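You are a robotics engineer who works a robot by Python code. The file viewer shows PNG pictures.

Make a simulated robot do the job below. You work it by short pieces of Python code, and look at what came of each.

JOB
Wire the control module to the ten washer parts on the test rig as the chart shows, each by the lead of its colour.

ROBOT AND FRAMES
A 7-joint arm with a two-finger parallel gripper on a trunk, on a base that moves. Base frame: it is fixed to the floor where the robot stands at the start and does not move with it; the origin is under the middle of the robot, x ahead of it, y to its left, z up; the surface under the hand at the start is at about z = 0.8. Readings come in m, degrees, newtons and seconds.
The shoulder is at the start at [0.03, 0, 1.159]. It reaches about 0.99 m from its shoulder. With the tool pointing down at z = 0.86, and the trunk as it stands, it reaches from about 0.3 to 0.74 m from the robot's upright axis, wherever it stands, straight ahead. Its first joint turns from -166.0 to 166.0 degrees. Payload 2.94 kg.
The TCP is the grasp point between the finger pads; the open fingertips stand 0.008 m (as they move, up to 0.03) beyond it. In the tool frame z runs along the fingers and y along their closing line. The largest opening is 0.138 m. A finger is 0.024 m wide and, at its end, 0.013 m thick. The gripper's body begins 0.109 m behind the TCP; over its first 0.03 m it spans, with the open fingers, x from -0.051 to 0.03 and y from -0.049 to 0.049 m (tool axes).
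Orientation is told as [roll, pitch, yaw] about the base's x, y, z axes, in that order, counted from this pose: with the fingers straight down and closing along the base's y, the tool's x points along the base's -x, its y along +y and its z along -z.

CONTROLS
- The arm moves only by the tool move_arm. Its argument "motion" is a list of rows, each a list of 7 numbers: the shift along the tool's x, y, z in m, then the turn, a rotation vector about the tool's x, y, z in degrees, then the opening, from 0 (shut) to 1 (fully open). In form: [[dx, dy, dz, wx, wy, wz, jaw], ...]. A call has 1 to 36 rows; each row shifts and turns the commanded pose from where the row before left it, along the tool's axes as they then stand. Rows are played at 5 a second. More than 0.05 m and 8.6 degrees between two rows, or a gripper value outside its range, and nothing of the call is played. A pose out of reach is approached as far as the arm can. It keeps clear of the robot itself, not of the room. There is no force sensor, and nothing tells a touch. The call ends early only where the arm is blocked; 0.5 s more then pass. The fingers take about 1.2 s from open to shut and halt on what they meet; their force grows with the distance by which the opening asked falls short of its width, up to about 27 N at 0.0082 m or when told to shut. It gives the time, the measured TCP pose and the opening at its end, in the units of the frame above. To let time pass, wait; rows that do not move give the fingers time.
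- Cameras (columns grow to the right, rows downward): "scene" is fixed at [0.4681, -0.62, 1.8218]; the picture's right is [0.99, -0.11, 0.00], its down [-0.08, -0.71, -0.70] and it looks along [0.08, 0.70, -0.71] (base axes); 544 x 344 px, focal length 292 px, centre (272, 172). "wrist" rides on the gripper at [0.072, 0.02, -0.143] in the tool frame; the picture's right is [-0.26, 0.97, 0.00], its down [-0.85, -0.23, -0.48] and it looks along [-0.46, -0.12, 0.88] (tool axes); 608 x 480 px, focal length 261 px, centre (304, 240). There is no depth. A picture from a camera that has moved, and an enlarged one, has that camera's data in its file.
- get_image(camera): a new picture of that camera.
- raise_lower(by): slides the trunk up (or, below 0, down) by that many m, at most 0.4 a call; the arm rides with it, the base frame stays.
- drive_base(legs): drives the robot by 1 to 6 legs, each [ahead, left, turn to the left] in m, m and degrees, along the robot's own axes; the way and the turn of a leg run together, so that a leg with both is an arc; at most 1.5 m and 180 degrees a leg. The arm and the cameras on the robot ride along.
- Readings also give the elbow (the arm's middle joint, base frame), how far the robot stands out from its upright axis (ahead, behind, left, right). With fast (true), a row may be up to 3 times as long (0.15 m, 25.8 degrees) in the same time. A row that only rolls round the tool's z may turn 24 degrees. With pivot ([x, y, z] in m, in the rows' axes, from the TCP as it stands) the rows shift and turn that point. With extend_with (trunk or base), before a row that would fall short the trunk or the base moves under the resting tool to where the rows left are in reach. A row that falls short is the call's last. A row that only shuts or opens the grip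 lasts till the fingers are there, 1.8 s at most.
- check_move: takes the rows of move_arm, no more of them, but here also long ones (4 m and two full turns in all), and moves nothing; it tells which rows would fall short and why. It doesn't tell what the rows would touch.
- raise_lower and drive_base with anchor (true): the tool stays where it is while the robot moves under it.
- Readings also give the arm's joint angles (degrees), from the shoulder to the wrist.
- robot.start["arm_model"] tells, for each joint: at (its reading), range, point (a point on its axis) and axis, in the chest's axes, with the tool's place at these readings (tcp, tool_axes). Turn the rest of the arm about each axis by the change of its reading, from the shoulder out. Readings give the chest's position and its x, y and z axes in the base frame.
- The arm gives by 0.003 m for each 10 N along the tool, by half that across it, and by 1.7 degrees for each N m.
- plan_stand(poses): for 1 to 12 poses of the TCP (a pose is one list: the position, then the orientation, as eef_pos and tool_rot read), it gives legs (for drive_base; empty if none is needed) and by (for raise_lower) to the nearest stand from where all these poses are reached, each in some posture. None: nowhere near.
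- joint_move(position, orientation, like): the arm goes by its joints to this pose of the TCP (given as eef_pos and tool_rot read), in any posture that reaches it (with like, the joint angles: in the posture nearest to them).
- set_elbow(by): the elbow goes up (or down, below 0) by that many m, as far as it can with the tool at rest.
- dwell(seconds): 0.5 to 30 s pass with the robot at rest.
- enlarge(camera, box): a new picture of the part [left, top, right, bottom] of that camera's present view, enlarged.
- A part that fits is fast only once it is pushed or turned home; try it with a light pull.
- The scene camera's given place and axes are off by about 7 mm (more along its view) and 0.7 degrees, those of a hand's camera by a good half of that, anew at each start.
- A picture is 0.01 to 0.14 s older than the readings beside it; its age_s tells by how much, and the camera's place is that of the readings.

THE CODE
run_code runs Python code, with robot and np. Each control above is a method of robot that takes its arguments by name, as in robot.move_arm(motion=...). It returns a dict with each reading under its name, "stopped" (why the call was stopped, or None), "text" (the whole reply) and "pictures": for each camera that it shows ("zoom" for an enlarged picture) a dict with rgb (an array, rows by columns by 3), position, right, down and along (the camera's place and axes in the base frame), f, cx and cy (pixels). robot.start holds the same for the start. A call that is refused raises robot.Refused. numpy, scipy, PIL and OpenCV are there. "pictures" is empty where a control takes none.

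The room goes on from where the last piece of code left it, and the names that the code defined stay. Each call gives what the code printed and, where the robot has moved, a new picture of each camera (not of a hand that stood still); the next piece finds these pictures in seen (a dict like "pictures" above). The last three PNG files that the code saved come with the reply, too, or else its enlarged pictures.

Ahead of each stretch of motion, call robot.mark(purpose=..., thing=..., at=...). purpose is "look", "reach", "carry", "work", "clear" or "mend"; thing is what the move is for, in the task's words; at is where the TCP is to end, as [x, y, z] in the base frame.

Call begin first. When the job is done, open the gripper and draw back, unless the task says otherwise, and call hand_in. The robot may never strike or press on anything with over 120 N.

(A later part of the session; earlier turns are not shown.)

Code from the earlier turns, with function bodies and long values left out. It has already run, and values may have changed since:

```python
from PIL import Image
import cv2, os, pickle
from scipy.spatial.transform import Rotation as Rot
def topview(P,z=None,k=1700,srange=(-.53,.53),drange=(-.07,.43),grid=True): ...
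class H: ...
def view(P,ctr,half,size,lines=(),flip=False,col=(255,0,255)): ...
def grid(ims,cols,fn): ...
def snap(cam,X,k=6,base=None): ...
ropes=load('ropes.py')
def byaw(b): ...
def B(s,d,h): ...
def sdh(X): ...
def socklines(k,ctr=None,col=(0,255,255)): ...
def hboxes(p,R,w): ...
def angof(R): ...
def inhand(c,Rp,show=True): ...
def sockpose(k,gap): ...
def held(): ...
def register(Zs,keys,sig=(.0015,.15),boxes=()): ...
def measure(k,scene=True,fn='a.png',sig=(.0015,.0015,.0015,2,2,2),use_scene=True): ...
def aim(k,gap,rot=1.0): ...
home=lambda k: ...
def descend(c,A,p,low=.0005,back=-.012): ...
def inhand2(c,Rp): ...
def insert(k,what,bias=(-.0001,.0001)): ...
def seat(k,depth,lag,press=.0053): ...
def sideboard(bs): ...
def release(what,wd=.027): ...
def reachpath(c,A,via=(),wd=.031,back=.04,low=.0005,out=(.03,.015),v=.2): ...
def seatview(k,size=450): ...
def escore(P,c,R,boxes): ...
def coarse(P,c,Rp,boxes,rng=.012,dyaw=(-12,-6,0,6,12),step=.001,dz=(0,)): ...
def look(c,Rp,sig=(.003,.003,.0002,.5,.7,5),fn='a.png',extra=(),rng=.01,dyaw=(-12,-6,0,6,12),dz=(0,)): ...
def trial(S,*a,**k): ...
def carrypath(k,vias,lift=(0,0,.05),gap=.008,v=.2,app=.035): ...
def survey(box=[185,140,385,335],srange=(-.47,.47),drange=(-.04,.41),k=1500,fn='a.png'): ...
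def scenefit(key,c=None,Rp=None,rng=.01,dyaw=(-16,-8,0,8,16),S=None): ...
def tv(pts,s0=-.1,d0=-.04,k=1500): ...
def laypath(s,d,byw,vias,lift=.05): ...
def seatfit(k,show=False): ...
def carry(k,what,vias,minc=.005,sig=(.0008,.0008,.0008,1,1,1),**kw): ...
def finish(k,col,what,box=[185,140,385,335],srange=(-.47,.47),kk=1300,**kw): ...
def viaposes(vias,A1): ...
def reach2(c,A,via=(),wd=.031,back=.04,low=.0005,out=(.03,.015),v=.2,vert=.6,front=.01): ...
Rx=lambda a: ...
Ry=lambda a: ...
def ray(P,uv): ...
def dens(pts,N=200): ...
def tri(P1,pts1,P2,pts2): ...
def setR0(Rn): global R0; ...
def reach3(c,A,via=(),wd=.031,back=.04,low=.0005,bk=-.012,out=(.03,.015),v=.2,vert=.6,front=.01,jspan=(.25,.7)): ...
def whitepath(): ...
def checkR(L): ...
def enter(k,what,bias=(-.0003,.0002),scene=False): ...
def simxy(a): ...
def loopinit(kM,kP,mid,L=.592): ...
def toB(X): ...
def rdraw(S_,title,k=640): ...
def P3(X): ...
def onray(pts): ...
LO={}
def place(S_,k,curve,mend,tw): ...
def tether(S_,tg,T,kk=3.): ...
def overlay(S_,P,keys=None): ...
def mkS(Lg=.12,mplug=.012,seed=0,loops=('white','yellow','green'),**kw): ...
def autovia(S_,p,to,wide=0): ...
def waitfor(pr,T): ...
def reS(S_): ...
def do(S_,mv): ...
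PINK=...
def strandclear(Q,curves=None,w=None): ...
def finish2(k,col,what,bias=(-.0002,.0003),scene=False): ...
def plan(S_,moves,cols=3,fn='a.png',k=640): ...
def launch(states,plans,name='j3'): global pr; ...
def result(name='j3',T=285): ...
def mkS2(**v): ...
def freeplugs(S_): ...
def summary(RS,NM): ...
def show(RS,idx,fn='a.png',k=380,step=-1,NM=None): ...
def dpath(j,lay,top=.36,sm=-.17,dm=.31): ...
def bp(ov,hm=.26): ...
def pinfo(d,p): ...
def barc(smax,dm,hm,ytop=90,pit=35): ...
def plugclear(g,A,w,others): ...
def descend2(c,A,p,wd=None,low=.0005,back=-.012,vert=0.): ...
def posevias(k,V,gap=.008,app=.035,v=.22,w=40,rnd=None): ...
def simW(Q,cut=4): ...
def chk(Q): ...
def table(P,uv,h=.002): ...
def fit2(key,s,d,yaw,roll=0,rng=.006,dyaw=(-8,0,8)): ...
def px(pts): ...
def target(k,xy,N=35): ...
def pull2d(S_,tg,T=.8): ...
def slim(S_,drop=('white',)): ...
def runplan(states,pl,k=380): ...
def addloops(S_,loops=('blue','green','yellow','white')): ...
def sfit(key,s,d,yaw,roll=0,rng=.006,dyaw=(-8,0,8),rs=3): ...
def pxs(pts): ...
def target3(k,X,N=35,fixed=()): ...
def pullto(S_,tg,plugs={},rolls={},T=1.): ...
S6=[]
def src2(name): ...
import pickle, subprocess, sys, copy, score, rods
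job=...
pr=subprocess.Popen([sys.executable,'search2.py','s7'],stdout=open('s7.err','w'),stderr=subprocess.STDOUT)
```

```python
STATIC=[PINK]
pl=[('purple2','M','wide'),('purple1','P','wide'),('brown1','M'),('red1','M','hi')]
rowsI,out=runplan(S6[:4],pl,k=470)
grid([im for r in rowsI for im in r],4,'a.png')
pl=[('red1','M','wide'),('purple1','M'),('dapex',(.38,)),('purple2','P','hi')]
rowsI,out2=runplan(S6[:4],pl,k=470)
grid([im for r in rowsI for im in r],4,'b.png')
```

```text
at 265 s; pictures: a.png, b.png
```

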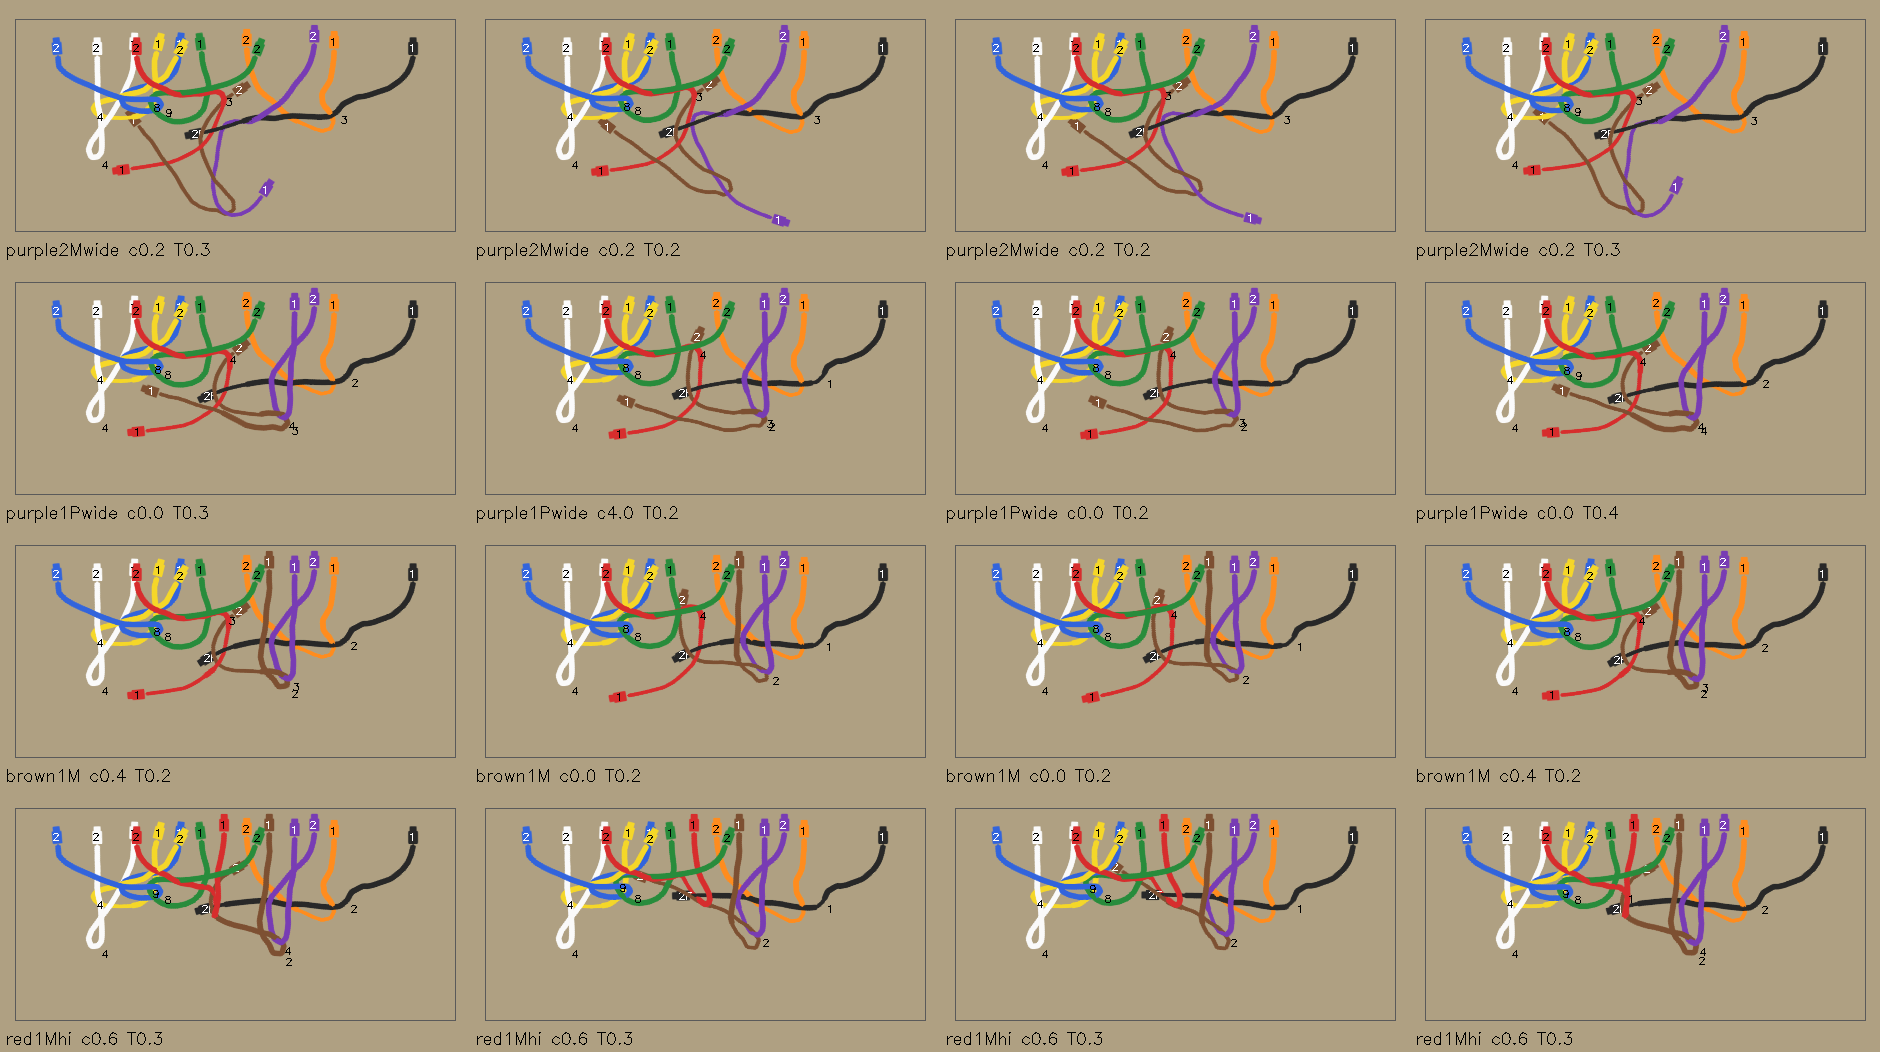

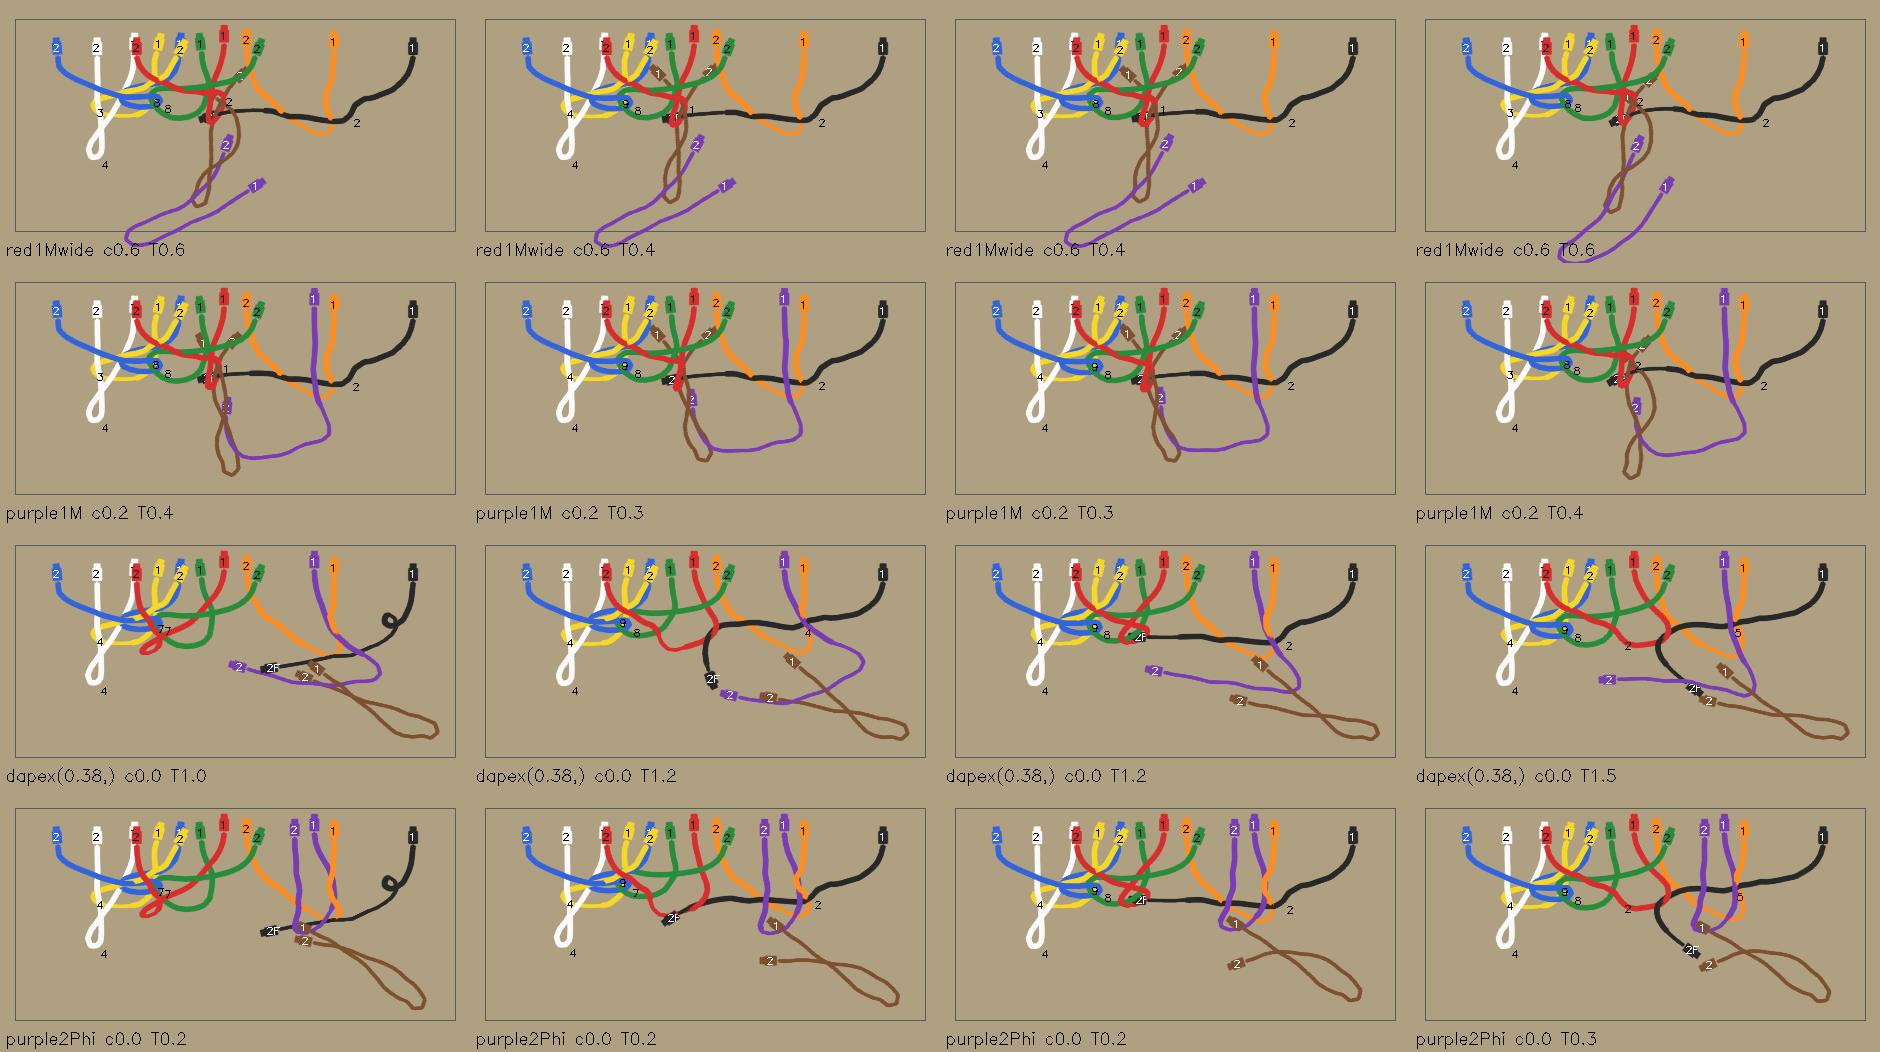

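```python
S_=S6[0];o=S_.keys.index('brown')*S_.n
for j in range(35): print(j,(S_.x[o+j]*[1,-1,1]).round(3),round(score.strandcost(S_,'brown',min(j,33),STATIC),1),end=' | ')
def dap(j,W): return ('drag','brown',j,W)
plans=[];NM=[]
plans.append([dap(18,[(-.08,.35,.12,0),(-.07,.3,.38,25),(.08,.32,.38,85),(.17,.33,.28,85),(.38,.35,.08,85),(.43,.35,.003,85)])]);NM.append('up,right')
plans.append([dap(18,[(-.11,.35,.1,0),(-.2,.33,.25,-20),(-.2,.33,.38,0),(.08,.36,.38,85),(.17,.34,.28,85),(.38,.35,.08,85),(.43,.35,.003,85)])]);NM.append('left up,right')
plans.append([dap(18,[(-.09,.40,.08,0),(-.09,.52,.25,0),(-.05,.5,.38,25),(.08,.38,.38,85),(.17,.34,.28,85),(.38,.35,.08,85),(.43,.35,.003,85)])]);NM.append('front up,right')
plans.append([dap(23,[(-.085,.27,.04,0),(-.15,.29,.04,-15),(-.16,.29,.004,-15)])]);NM.append('leg2 left')
plans.append([dap(23,[(-.09,.27,.06,0),(-.17,.3,.07,-15),(-.15,.42,.1,0),(-.05,.42,.1,40),(.05,.37,.004,70)])]);NM.append('leg2 left, out')
launch(S6[:4],plans);RS=result();summary(RS,NM);show(RS,range(len(plans)),k=470,NM=NM)
```

```text
0 [-0.271  0.114  0.007] 1.5 | 1 [-0.259  0.127  0.007] 3.0 | 2 [-0.248  0.139  0.007] 4.5 | 3 [-0.234  0.154  0.005] 4.5 | 4 [-0.219  0.166  0.003] 2.5 | 5 [-0.207  0.182  0.002] 0.5 | 6 [-0.197  0.198  0.002] 0.0 | 7 [-0.185  0.214  0.002] 0.0 | 8 [-0.173  0.23   0.002] 0.0 | 9 [-0.164  0.247  0.004] 2.0 | 10 [-0.159  0.266  0.006] 2.0 | 11 [-0.154  0.285  0.008] 0.0 | 12 [-0.15   0.304  0.006] 0.0 | 13 [-0.142  0.322  0.004] 0.0 | 14 [-0.132  0.338  0.002] 2.0 | 15 [-0.12   0.353  0.002] 2.0 | 16 [-0.115  0.372  0.002] 2.0 | 17 [-0.097  0.379  0.003] 2.0 | 18 [-0.083  0.366  0.005] 0.0 | 19 [-0.084  0.346  0.007] 0.0 | 20 [-0.086  0.327  0.008] 2.0 | 21 [-0.09   0.308  0.006] 2.0 | 22 [-0.09   0.288  0.003] 0.0 | 23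 [-0.089  0.269  0.003] 0.0 | 24 [-0.088  0.25   0.006] 2.0 | 25 [-0.086  0.231  0.011] 5.0 | 26 [-0.082  0.212  0.013] 5.5 | 27 [-0.072  0.195  0.014] 5.5 | 28 [-0.061  0.179  0.012] 2.5 | 29 [-0.048  0.164  0.01 ] 2.5 | 30 [-0.035  0.15   0.009] 2.5 | 31 [-0.022  0.135  0.008] 2.0 | 32 [-0.006  0.123  0.008] 0.5 | 33 [0.008 0.114 0.007] 0.5 | 34 [0.022 0.103 0.007] 0.5 | 
up,right cost [0.] T 0.5 woven ['0000', '0000', '0000', '1101'] pur1:0.0 pur2:0.0 bro1:0.5 bro2:0.5 red1:0.0 bla2:3.1
left up,right cost [0.] T 0.6 woven ['0000', '0000', '0000', '1111'] pur1:0.0 pur2:1.6 bro1:5.5 bro2:1.5 red1:0.0 bla2:10.2
front up,right cost [0.] T 2.0 woven ['0000', '0000', '0000', '1111'] pur1:4.4 pur2:1.2 bro1:9.9 bro2:1.5 red1:9.0 bla2:3.4
leg2 left cost [0.] T 0.3 woven ['1111', '1111', '0000', '0000'] pur1:0.0 pur2:1.5 bro1:4.5 bro2:3.5 red1:0.0 bla2:8.2
leg2 left, out cost [0.] T 0.4 woven ['1111', '1111', '0000', '1111'] pur1:0.0 pur2:2.0 bro1:1.5 bro2:10.0 red1:0.0 bla2:12.4
at 265 s; pictures: a.png
```

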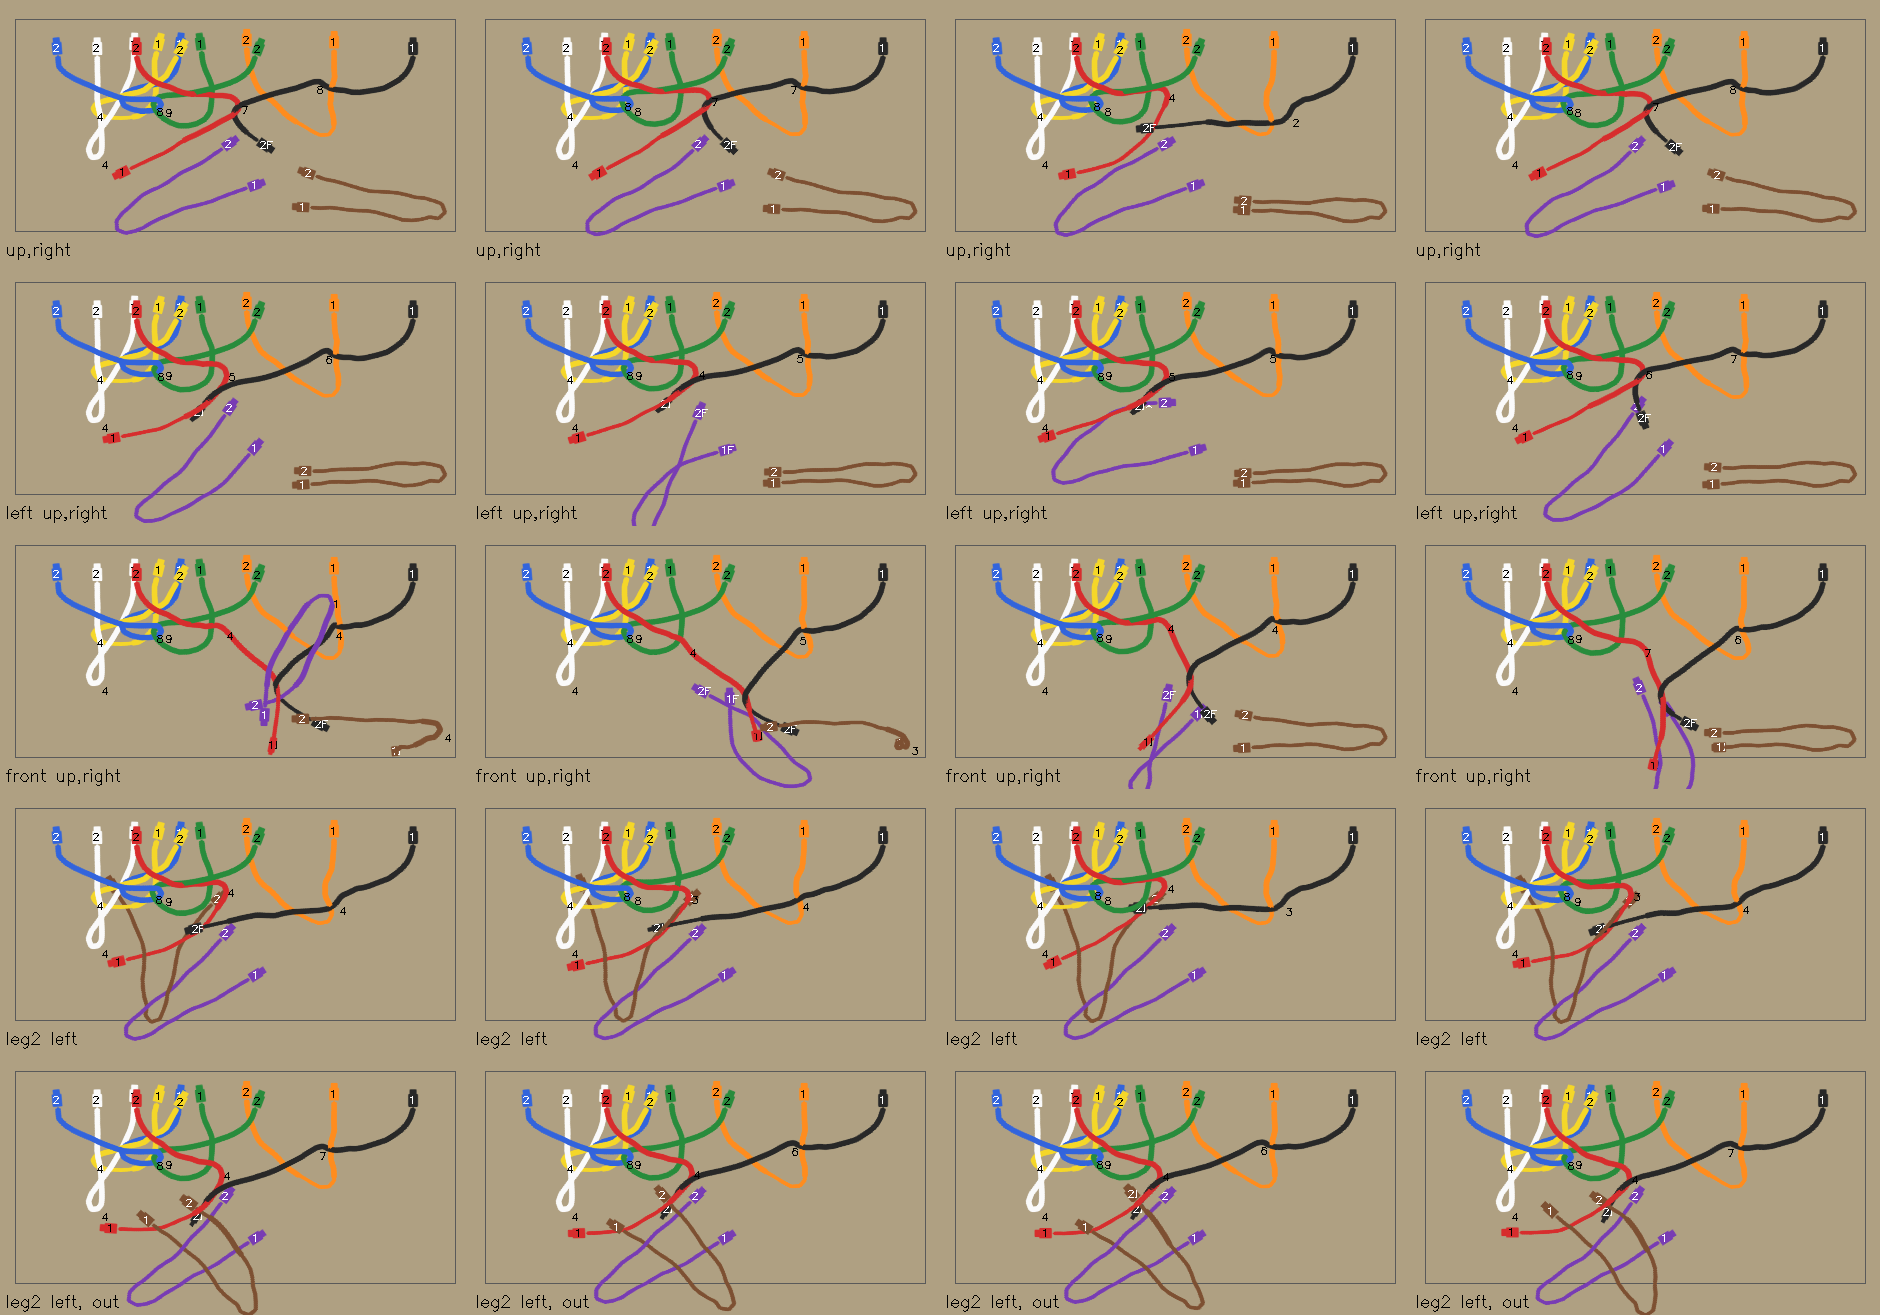

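```python
c=B(-.07,.21,.01);S=snap('scene',c)
im=topview(H.S,srange=(-.2,.08),drange=(.08,.4),k=3200)
Image.fromarray(im).save('a.png')
Image.fromarray(np.asarray(view(S,c,.06,900,()))).save('b.png')
for k in ('green','yellow','white'): print(k,(LO[k][::2]*[1,-1,1]).round(3).tolist())
```

```text
green [[-0.072, 0.031, 0.104], [-0.071, 0.039, 0.103], [-0.07, 0.047, 0.102], [-0.069, 0.054, 0.1], [-0.067, 0.061, 0.098], [-0.064, 0.068, 0.094], [-0.06, 0.074, 0.091], [-0.057, 0.08, 0.087], [-0.054, 0.087, 0.084], [-0.051, 0.094, 0.081], [-0.049, 0.101, 0.079], [-0.048, 0.108, 0.076], [-0.048, 0.115, 0.073], [-0.048, 0.123, 0.071], [-0.048, 0.131, 0.068], [-0.049, 0.139, 0.065], [-0.049, 0.146, 0.063], [-0.05, 0.153, 0.062], [-0.051, 0.16, 0.06], [-0.055, 0.167, 0.059], [-0.061, 0.173, 0.058], [-0.068, 0.179, 0.057], [-0.074, 0.182, 0.057], [-0.081, 0.185, 0.057], [-0.089, 0.187, 0.058], [-0.097, 0.189, 0.059], [-0.105, 0.19, 0.06], [-0.113, 0.19, 0.061], [-0.12, 0.189, 0.063], [-0.128, 0.186, 0.064], [-0.135, 0.183, 0.066], [-0.142, 0.18, 0.068], [-0.149, 0.176, 0.07], [-0.155, 0.171, 0.071], [-0.161, 0.166, 0.073], [-0.167, 0.159, 0.075], [-0.171, 0.152, 0.077], [-0.173, 0.146, 0.079], [-0.171, 0.14, 0.081], [-0.164, 0.134, 0.082], [-0.157, 0.129, 0.084], [-0.151, 0.128, 0.086], [-0.144, 0.127, 0.09], [-0.137, 0.126, 0.093], [-0.13, 0.126, 0.098], [-0.123, 0.126, 0.102], [-0.116, 0.125, 0.106], [-0.109, 0.124, 0.11], [-0.102, 0.123, 0.113], [-0.096, 0.122, 0.117], [-0.089, 0.121, 0.121], [-0.082, 0.119, 0.125], [-0.075, 0.117, 0.129], [-0.069, 0.116, 0.133], [-0.062, 0.114, 0.137], [-0.056, 0.112, 0.14], [-0.049, 0.11, 0.144], [-0.043, 0.108, 0.148], [-0.037, 0.106, 0.153], [-0.031, 0.104, 0.158], [-0.025, 0.102, 0.163], [-0.019, 0.1, 0.168], [-0.013, 0.098, 0.173], [-0.008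, 0.096, 0.178], [-0.002, 0.093, 0.183], [0.003, 0.09, 0.188], [0.008, 0.087, 0.192], [0.014, 0.083, 0.197], [0.019, 0.079, 0.202], [0.024, 0.075, 0.206], [0.028, 0.07, 0.21], [0.032, 0.065, 0.214], [0.035, 0.059, 0.217], [0.038, 0.052, 0.22], [0.041, 0.045, 0.223]]
yellow [[-0.168, 0.031, 0.104], [-0.17, 0.038, 0.102], [-0.172, 0.045, 0.099], [-0.172, 0.052, 0.095], [-0.172, 0.058, 0.091], [-0.172, 0.064, 0.086], [-0.172, 0.069, 0.081], [-0.172, 0.075, 0.075], [-0.171, 0.081, 0.07], [-0.17, 0.086, 0.065], [-0.169, 0.092, 0.059], [-0.169, 0.098, 0.055], [-0.169, 0.105, 0.051], [-0.169, 0.112, 0.048], [-0.17, 0.119, 0.046], [-0.171, 0.126, 0.043], [-0.172, 0.133, 0.04], [-0.176, 0.139, 0.037], [-0.18, 0.145, 0.034], [-0.185, 0.15, 0.031], [-0.19, 0.156, 0.029], [-0.196, 0.161, 0.026], [-0.202, 0.165, 0.024], [-0.209, 0.166, 0.023], [-0.216, 0.168, 0.021], [-0.224, 0.169, 0.019], [-0.232, 0.17, 0.018], [-0.239, 0.17, 0.018], [-0.247, 0.17, 0.018], [-0.255, 0.17, 0.018], [-0.263, 0.17, 0.018], [-0.27, 0.169, 0.018], [-0.278, 0.168, 0.019], [-0.285, 0.166, 0.022], [-0.292, 0.163, 0.026], [-0.297, 0.16, 0.03], [-0.3, 0.156, 0.035], [-0.302, 0.151, 0.042], [-0.303, 0.147, 0.048], [-0.3, 0.143, 0.053], [-0.295, 0.14, 0.059], [-0.289, 0.137, 0.064], [-0.284, 0.135, 0.069], [-0.278, 0.134, 0.073], [-0.272, 0.132, 0.078], [-0.265, 0.13, 0.082], [-0.259, 0.129, 0.086], [-0.253, 0.127, 0.091], [-0.248, 0.125, 0.096], [-0.242, 0.123, 0.101], [-0.236, 0.122, 0.105], [-0.23, 0.12, 0.11], [-0.224, 0.119, 0.114], [-0.217, 0.118, 0.118], [-0.211, 0.116, 0.122], [-0.204, 0.115, 0.127], [-0.199, 0.113, 0.131], [-0.194, 0.111, 0.136], [-0.189, 0.108, 0.142], [-0.185, 0.104, 0.147], [-0.181, 0.1, 0.152], [-0.177, 0.097, 0.158], [-0.172, 0.094, 0.163], [-0.166, 0.092, 0.168], [-0.161, 0.09, 0.174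], [-0.156, 0.087, 0.179], [-0.151, 0.085, 0.184], [-0.148, 0.081, 0.19], [-0.145, 0.077, 0.195], [-0.143, 0.072, 0.201], [-0.14, 0.067, 0.206], [-0.137, 0.062, 0.211], [-0.134, 0.056, 0.215], [-0.131, 0.05, 0.219], [-0.128, 0.044, 0.223]]
white [[-0.216, 0.031, 0.104], [-0.216, 0.039, 0.103], [-0.216, 0.046, 0.101], [-0.217, 0.053, 0.099], [-0.218, 0.06, 0.096], [-0.218, 0.067, 0.094], [-0.22, 0.074, 0.091], [-0.222, 0.08, 0.088], [-0.224, 0.087, 0.084], [-0.227, 0.093, 0.081], [-0.23, 0.099, 0.077], [-0.233, 0.106, 0.074], [-0.236, 0.112, 0.071], [-0.239, 0.119, 0.068], [-0.242, 0.125, 0.066], [-0.245, 0.131, 0.063], [-0.249, 0.138, 0.061], [-0.252, 0.144, 0.058], [-0.256, 0.15, 0.056], [-0.26, 0.156, 0.053], [-0.264, 0.162, 0.051], [-0.268, 0.168, 0.049], [-0.272, 0.174, 0.046], [-0.276, 0.18, 0.044], [-0.281, 0.185, 0.041], [-0.285, 0.191, 0.039], [-0.29, 0.197, 0.037], [-0.294, 0.203, 0.035], [-0.298, 0.209, 0.033], [-0.303, 0.216, 0.031], [-0.308, 0.222, 0.029], [-0.311, 0.229, 0.028], [-0.313, 0.235, 0.027], [-0.312, 0.243, 0.028], [-0.309, 0.251, 0.032], [-0.305, 0.255, 0.036], [-0.3, 0.255, 0.04], [-0.293, 0.253, 0.045], [-0.288, 0.251, 0.051], [-0.286, 0.248, 0.056], [-0.285, 0.242, 0.06], [-0.284, 0.235, 0.064], [-0.284, 0.228, 0.068], [-0.284, 0.221, 0.072], [-0.284, 0.215, 0.077], [-0.285, 0.209, 0.081], [-0.285, 0.203, 0.086], [-0.285, 0.197, 0.09], [-0.285, 0.191, 0.096], [-0.286, 0.186, 0.101], [-0.286, 0.181, 0.106], [-0.286, 0.175, 0.112], [-0.287, 0.17, 0.117], [-0.287, 0.165, 0.122], [-0.288, 0.159, 0.128], [-0.29, 0.154, 0.133], [-0.291, 0.148, 0.138], [-0.292, 0.143, 0.143], [-0.293, 0.138, 0.148], [-0.294, 0.132, 0.154], [-0.294, 0.127, 0.159], [-0.294, 0.122, 0.165], [-0.294, 0.117, 0.171], [-0.294, 0.112, 0.176], [-0.293, 0.107, 0.182], [-0.293,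 0.102, 0.188], [-0.293, 0.096, 0.193], [-0.293, 0.091, 0.198], [-0.293, 0.085, 0.203], [-0.293, 0.079, 0.208], [-0.294, 0.073, 0.212], [-0.294, 0.066, 0.216], [-0.294, 0.059, 0.219], [-0.294, 0.052, 0.222], [-0.294, 0.045, 0.224]]
at 265 s; pictures: a.png, b.png
```

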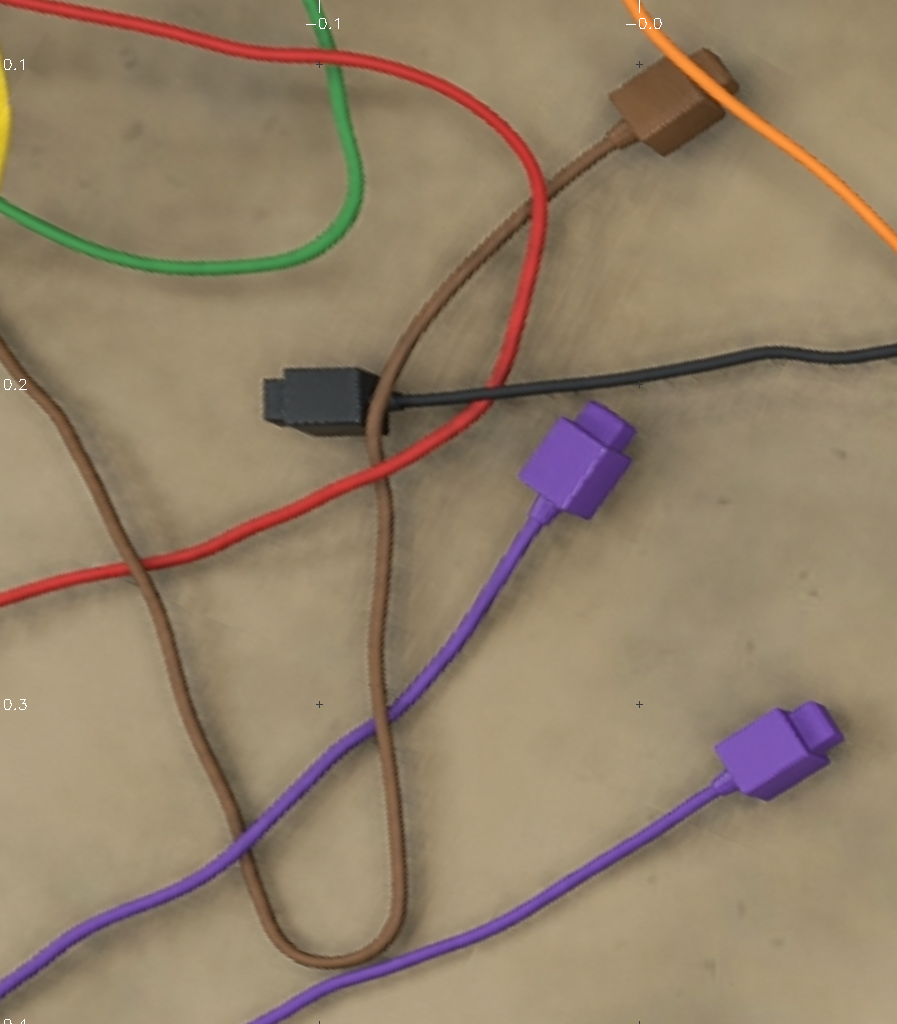

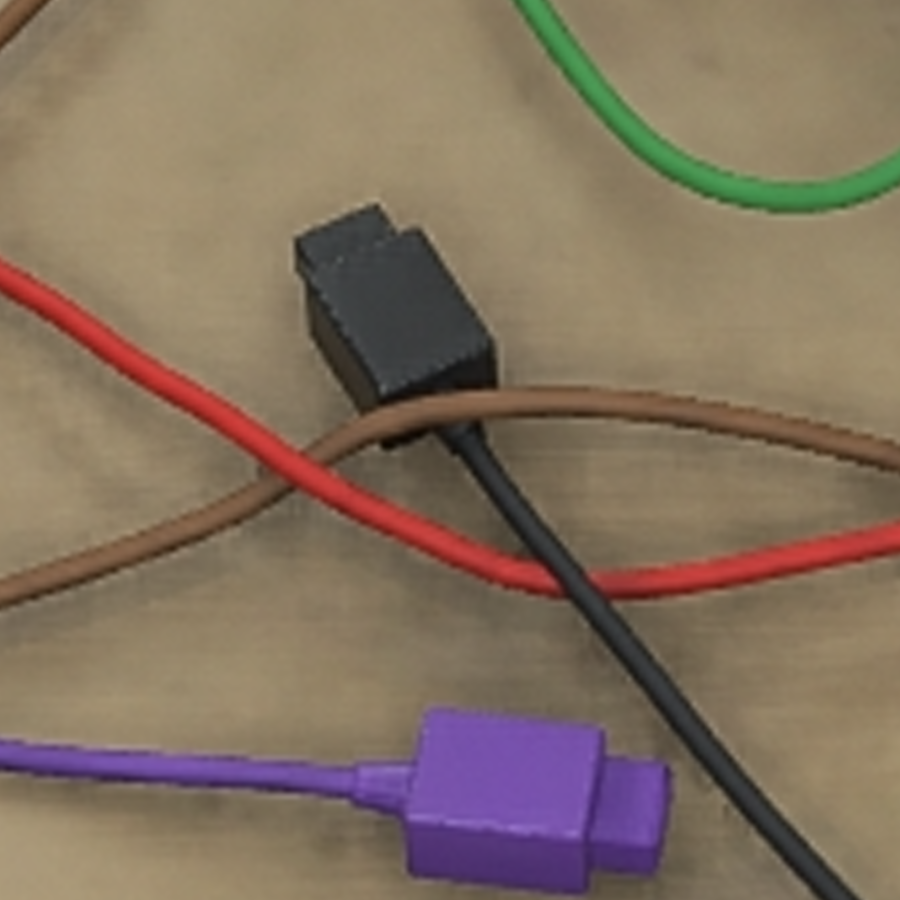

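```python
for S_ in S6: print('Lg %.3f'%((S_.k0*.02/(.02*9.81))**(1/3)),'mu',S_.mu,S_.muc,'mg',round(S_.mg/9.81,4),'gj',S_.gj,'boot',S_.sr[2],S_.sr[1], pinfo(S_,'black2'))
open('rods.py','a').write('''
def dragR(s,k,j,W,speed=.1):
    "grip edge j; W: (ds,dd,h,turn,pitch) from where it lies; pitch lifts the side of the higher node"
    from scipy.ndimage import uniform_filter1d
    o=s.keys.index(k)*s.n;I=np.array([o+j,o+j+1]);E=I[:1];X=s.x[I].copy();m=X.mean(0);u0=s.u[E].copy();s.w[I]=0;s.free[E]=0
    W=np.array([np.r_[m,0,0]]+[[m[0]+a,m[1]-b,c,d,e] for a,b,c,d,e in W]);L=np.r_[0,np.cumsum(np.maximum(np.linalg.norm(np.diff(W[:,:3],axis=0),axis=1),np.linalg.norm(np.diff(W[:,3:],axis=0),axis=1)*speed/40))]
    n=int(L[-1]/speed/s.dt);u=np.linspace(0,1,n+1);l=L[-1]*(u-np.sin(2*np.pi*u)/(2*np.pi)*.5);P=np.stack([np.interp(l,L,W[:,j]) for j in range(5)],1)
    q=int(.2/s.dt);P=uniform_filter1d(np.vstack([P[[0]*q],P,P[[-1]*q]]),q,axis=0,mode='nearest')
    e0=unit(X[1:]-X[:1])[0];ax=np.cross(e0,[0,0,1.]);ax/=np.linalg.norm(ax);RR=(Rot.from_euler('z',P[:,3:4],degrees=True)*Rot.from_rotvec(np.radians(P[:,4:])*ax)).as_matrix();mx=0
    for i in range(len(P)):
        s.drive=(I,P[i,:3]+(X-m)@RR[i].T,E,u0@RR[i].T);s.step()
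        if i%50==0: mx=max(mx,np.r_[s.tens,0].reshape(-1,s.n)[:,4:-5].max())
    s.drive=None;s.w[I]=1/s.m[I];s.free[E]=1;s.run(.6);return mx
Sim.dragR=dragR
''')
b=open('batch.py').read().replace("        if mv[0]=='drag': c=","        if mv[0]=='dragR': c=score.strandcost(S,mv[1],mv[2],static);T=S.dragR(*mv[1:])\n        elif mv[0]=='act': c,T=score.act(S,mv[1:],static)\n        elif mv[0]=='drag': c=")
open('batch.py','w').write(b)
import importlib;importlib.reload(rods);importlib.reload(score)
def fclear(S_,p,tilt=30,half=.012,bk=-.012,low=.0005):
    "least gap (mm) between each other lead and the fingers' ends when they grip plug p"
    c,R_=S_.pose(p);y=np.arctan2(R_[1,0],R_[0,0]);R=Rot.from_euler('ZY',[y,-np.radians(tilt)]).as_matrix()@np.diag([-1,1,-1.])
    g=np.r_[c[:2]+bk*np.array([np.cos(y),np.sin(y)]),low]-R@[.012,0,.03];out={}
    for k in S_.keys:
        if k==p[:-1]: continue
        o=S_.keys.index(k)*S_.n;X=rods.rs(S_.x[o:o+S_.n],400);T=(X-g)@R;T[:,1]=abs(T[:,1])
        dd=np.linalg.norm(np.maximum(np.maximum(T-[.012,half+.013,.03],[-.012,0,-.06]-T),0),axis=1).min()-.002
        if dd<.012: out[k[:3]]=round(dd*1e3)
    return out
def zdraw(S_,title,box=(-.22,.06,.08,.4),k=1000):
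    im=ropes.draw(S_.state(),'',k=k);im=np.ascontiguousarray(im[int((.08+box[2])*k):int((.08+box[3])*k),int((box[0]+.5)*k):int((box[1]+.5)*k)]);cv2.putText(im,title,(3,im.shape[0]-5),0,.4,(0,0,0),1);return im
plans=[];NM=[]
for h,pit,ds,dd,tu in [(.018,5,-.06,0,0),(.025,0,-.06,0,0),(.015,15,-.06,0,0),(.02,8,-.04,0,25),(.02,8,-.06,.02,10),(.02,8,-.06,-.025,10),(.035,8,-.06,0,10)]:
    plans.append([('dragR','brown',23,[(0,0,h,0,pit),(ds*.9,dd*.9,h,tu,pit),(ds,dd,.003,tu,0)])]);NM.append(str((h,pit,ds,dd,tu)).replace(' ',''))
launch(S6[:4],plans);RS=result()
for nm,r in zip(NM,RS):
    print(nm,[(score.cross(reS(v[-1][2]),'brown','black'),pinfo(v[-1][2],'black2'),fclear(reS(v[-1][2]),'black2')) for v in r])
grid([zdraw(reS(RS[i][v][-1][2]),NM[i]) for v in range(4) for i in range(len(NM))],len(NM),'a.png')
```

```text
Lg 0.115 mu 0.6 0.4 mg 0.012 gj 0.8 boot 0.002 0.0025 (-9, 20, -168, 178)
Lg 0.110 mu 0.5 0.3 mg 0.008 gj 0.8 boot 0.002 0.0025 (-9, 20, -168, 177)
Lg 0.110 mu 0.5 0.3 mg 0.008 gj 0.8 boot 0.002 0.0033 (-9, 20, -168, 177)
Lg 0.115 mu 0.5 0.5 mg 0.015 gj 0.8 boot 0.002 0.0025 (-9, 20, -168, 178)
Lg 0.115 mu 0.5 0.5 mg 0.015 gj 0.8 boot 0.002 0.0033 (-8, 20, -166, 179)
Traceback (most recent call last):
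  File "code194", line 20, in <module>
    import importlib;importlib.reload(rods);importlib.reload(score)
                     ~~~~~~~~~~~~~~~~^^^^^^
ImportError: module rods not in sys.modules
at 265 s; pictures: none, as the robot has not moved
```

```python
txt=open('rods.py').read();exec(txt[txt.index('def dragR'):],rods.__dict__)
def fclear(S_,p,tilt=30,half=.012,bk=-.012,low=.0005):
    "least gap (mm) between each other lead and the fingers' ends when they grip plug p"
    c,R_=S_.pose(p);y=np.arctan2(R_[1,0],R_[0,0]);R=Rot.from_euler('ZY',[y,-np.radians(tilt)]).as_matrix()@np.diag([-1,1,-1.])
    g=np.r_[c[:2]+bk*np.array([np.cos(y),np.sin(y)]),low]-R@[.012,0,.03];out={}
    for k in S_.keys:
        if k==p[:-1]: continue
        o=S_.keys.index(k)*S_.n;X=rods.rs(S_.x[o:o+S_.n],400);T=(X-g)@R;T[:,1]=abs(T[:,1])
        dd=np.linalg.norm(np.maximum(np.maximum(T-[.012,half+.013,.03],[-.012,0,-.06]-T),0),axis=1).min()-.002
        if dd<.012: out[k[:3]]=round(dd*1e3)
    return out
def zdraw(S_,title,box=(-.22,.06,.08,.4),k=1000):
    im=ropes.draw(S_.state(),'',k=k);im=np.ascontiguousarray(im[int((.08+box[2])*k):int((.08+box[3])*k),int((box[0]+.5)*k):int((box[1]+.5)*k)]);cv2.putText(im,title,(3,im.shape[0]-5),0,.4,(0,0,0),1);return im
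plans=[];NM=[]
for h,pit,ds,dd,tu in [(.018,5,-.06,0,0),(.025,0,-.06,0,0),(.015,15,-.06,0,0),(.02,8,-.04,0,25),(.02,8,-.06,.02,10),(.02,8,-.06,-.025,10),(.035,8,-.06,0,10)]:
    plans.append([('dragR','brown',23,[(0,0,h,0,pit),(ds*.9,dd*.9,h,tu,pit),(ds,dd,.003,tu,0)])]);NM.append(str((h,pit,ds,dd,tu)).replace(' ',''))
launch(S6[:4],plans);RS=result()
for nm,r in zip(NM,RS):
    print(nm,[(score.cross(reS(v[-1][2]),'brown','black'),pinfo(v[-1][2],'black2'),fclear(reS(v[-1][2]),'black2')) for v in r])
grid([zdraw(reS(RS[i][v][-1][2]),NM[i]) for v in range(4) for i in range(len(NM))],len(NM),'a.png')
```

```text
(0.018,5,-0.06,0,0) [('', (-8, 20, -170, 178), {'bro': 5, 'red': -2, 'gre': 7}), ('', (-8, 20, -176, 93), {'bro': 5, 'red': -2, 'gre': 6}), ('', (-7, 18, -174, 178), {'bro': -1, 'red': -2, 'gre': 3}), ('', (-9, 20, -170, 178), {'bro': 4, 'red': -2, 'gre': 7})]
(0.025,0,-0.06,0,0) [('', (-8, 20, -173, 178), {'bro': 2, 'red': -2, 'gre': 3}), ('+', (-11, 21, -171, 88), {'bro': -2, 'red': -2, 'gre': 10}), ('', (-7, 17, -172, 179), {'bro': -2, 'red': -2, 'gre': 0}), ('', (-9, 20, -172, 91), {'bro': 0, 'red': -2, 'gre': 4})]
(0.015,15,-0.06,0,0) [('', (-8, 20, -170, 178), {'bro': 8, 'red': -2, 'gre': 9}), ('', (-7, 20, -171, 178), {'red': -2, 'gre': 11}), ('', (-7, 20, -172, 178), {'bro': 9, 'red': -2, 'gre': 9}), ('', (-8, 20, -172, 179), {'bro': 8, 'red': -2, 'gre': 11})]
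(0.02,8,-0.04,0,25) [('', (-8, 20, -171, 178), {'bro': 11, 'red': -2, 'gre': 8}), ('', (-7, 19, -176, 178), {'bro': 11, 'red': -2, 'gre': 8}), ('', (-7, 19, -171, 178), {'bro': 9, 'red': -2, 'gre': 5}), ('', (-9, 20, -174, 92), {'bro': 9, 'red': -2, 'gre': 7})]
(0.02,8,-0.06,0.02,10) [('', (-7, 20, -169, 178), {'bro': 6, 'red': -2}), ('', (-7, 19, -172, 178), {'bro': 2, 'red': -2, 'gre': 6}), ('', (-7, 18, -171, 178), {'bro': -2, 'red': -2, 'gre': 2}), ('', (-9, 21, -174, 91), {'bro': 3, 'red': -2})]
(0.02,8,-0.06,-0.025,10) [('', (-8, 19, -171, 178), {'red': -2, 'gre': 2}), ('', (-7, 19, -176, 178), {'red': -2, 'gre': 5}), ('', (-7, 18, -177, 178), {'red': -2, 'gre': 6}), ('', (-8, 20, -170, 179), {'red': -2, 'gre': 5})]
(0.035,8,-0.06,0,10) [('', (-8, 19, -174, 178), {'bro': 6, 'red': -2, 'gre': 2}), ('-', (-6, 16, 180, 179), {'bro': -2, 'red': -2, 'gre': 8}), ('-', (-7, 16, -179, 179), {'bro': -2, 'red': -2, 'gre': 6}), ('', (-8, 20, -171, 179), {'bro': 8, 'red': -2, 'gre': 4})]
at 265 s; pictures: a.png
```

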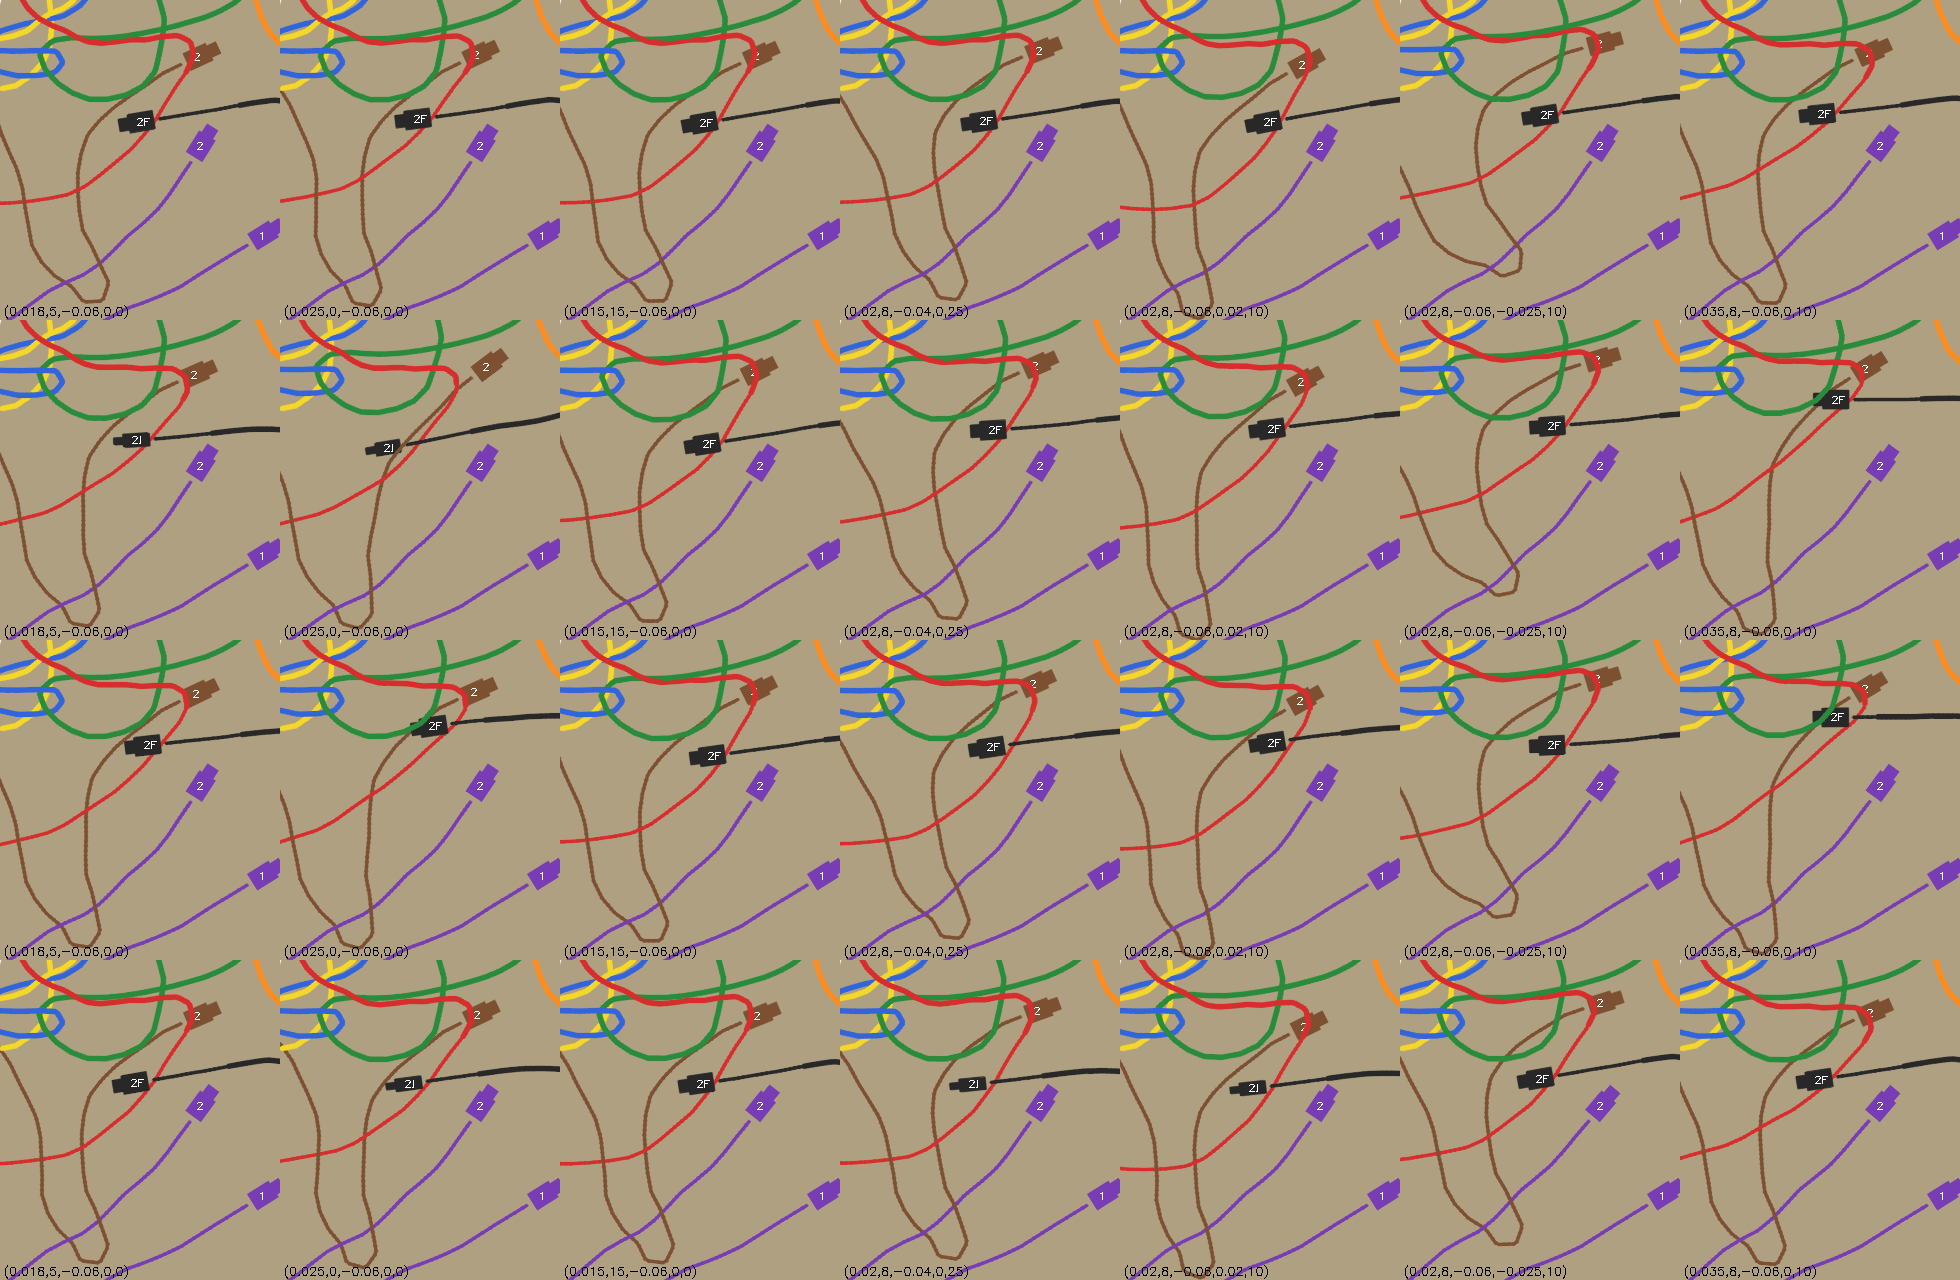

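```python
S_=S6[0];o=S_.keys.index('black')*S_.n
for j in range(22,35): print(j,(S_.x[o+j]*[1,-1,1]).round(3),round(score.strandcost(S_,'black',min(j,33),STATIC),1),end=' | ')
SV=[reS(S_) for S_ in S6[:4]];SV[1].muc=.8;SV[1].mu=.8;SV[2].muc=.6;SV[2].mu=.9
plans=[[('act','black2','M')],[('act','black2','M','hi')],[('act','black2','M','wide')]];NM=['M','Mhi','Mwide']
plans+=[[('dragR','black',29,[(-.025,0,.055,0,-60),(.03,0,.075,0,-70),(.1,.02,.13,0,-60),(.25,.1,.1,0,-30),(.25,.12,.04,0,-10),(.25,.12,.006,0,0)])]];NM+=['near']
plans+=[[('dragR','black',26,[(-.05,0,.1,0,-55),(-.05,0,.14,0,-70),(.05,0,.17,0,-70),(.2,.1,.12,0,-20),(.2,.12,.05,0,0),(.2,.12,.006,0,0)])]];NM+=['far']
launch(SV,plans);RS=result();summary(RS,NM);show(RS,range(len(plans)),k=470,NM=NM)
```

```text
22 [0.118 0.176 0.047] 5.0 | 23 [0.098 0.179 0.045] 3.5 | 24 [0.08  0.183 0.041] 3.0 | 25 [0.061 0.181 0.038] 3.0 | 26 [0.042 0.18  0.033] 1.0 | 27 [0.023 0.183 0.027] 1.0 | 28 [0.005 0.186 0.023] 1.0 | 29 [-0.014  0.19   0.019] 1.0 | 30 [-0.033  0.193  0.016] 3.0 | 31 [-0.052  0.197  0.013] 4.0 | 32 [-0.071  0.201  0.01 ] 4.5 | 33 [-0.087  0.204  0.008] 2.5 | 34 [-0.104  0.208  0.007] 2.5 | 
M cost [4.2] T 1.4 woven ['0000', '1111', '0000', '1111'] pur1:0.0 pur2:5.0 bro1:5.2 bro2:12.9 red1:5.4
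Mhi cost [4.2] T 0.5 woven ['0011', '1111', '1001', '0000'] pur1:0.0 pur2:2.4 bro1:3.9 bro2:8.6 red1:2.6
Mwide cost [4.2] T 1.0 woven ['1110', '1111', '0000', '0000'] pur1:1.5 pur2:3.5 bro1:0.0 bro2:2.9 red1:4.8
near cost [1.] T 1.0 woven ['0010', '0010', '0000', '0000'] pur1:1.5 pur2:3.5 bro1:3.0 bro2:2.5 red1:5.6 bla2:0.5
far cost [1.] T 0.8 woven ['0010', '0110', '0000', '0000'] pur1:1.0 pur2:3.5 bro1:4.0 bro2:3.8 red1:3.4 bla2:2.0
at 265 s; pictures: a.png
```

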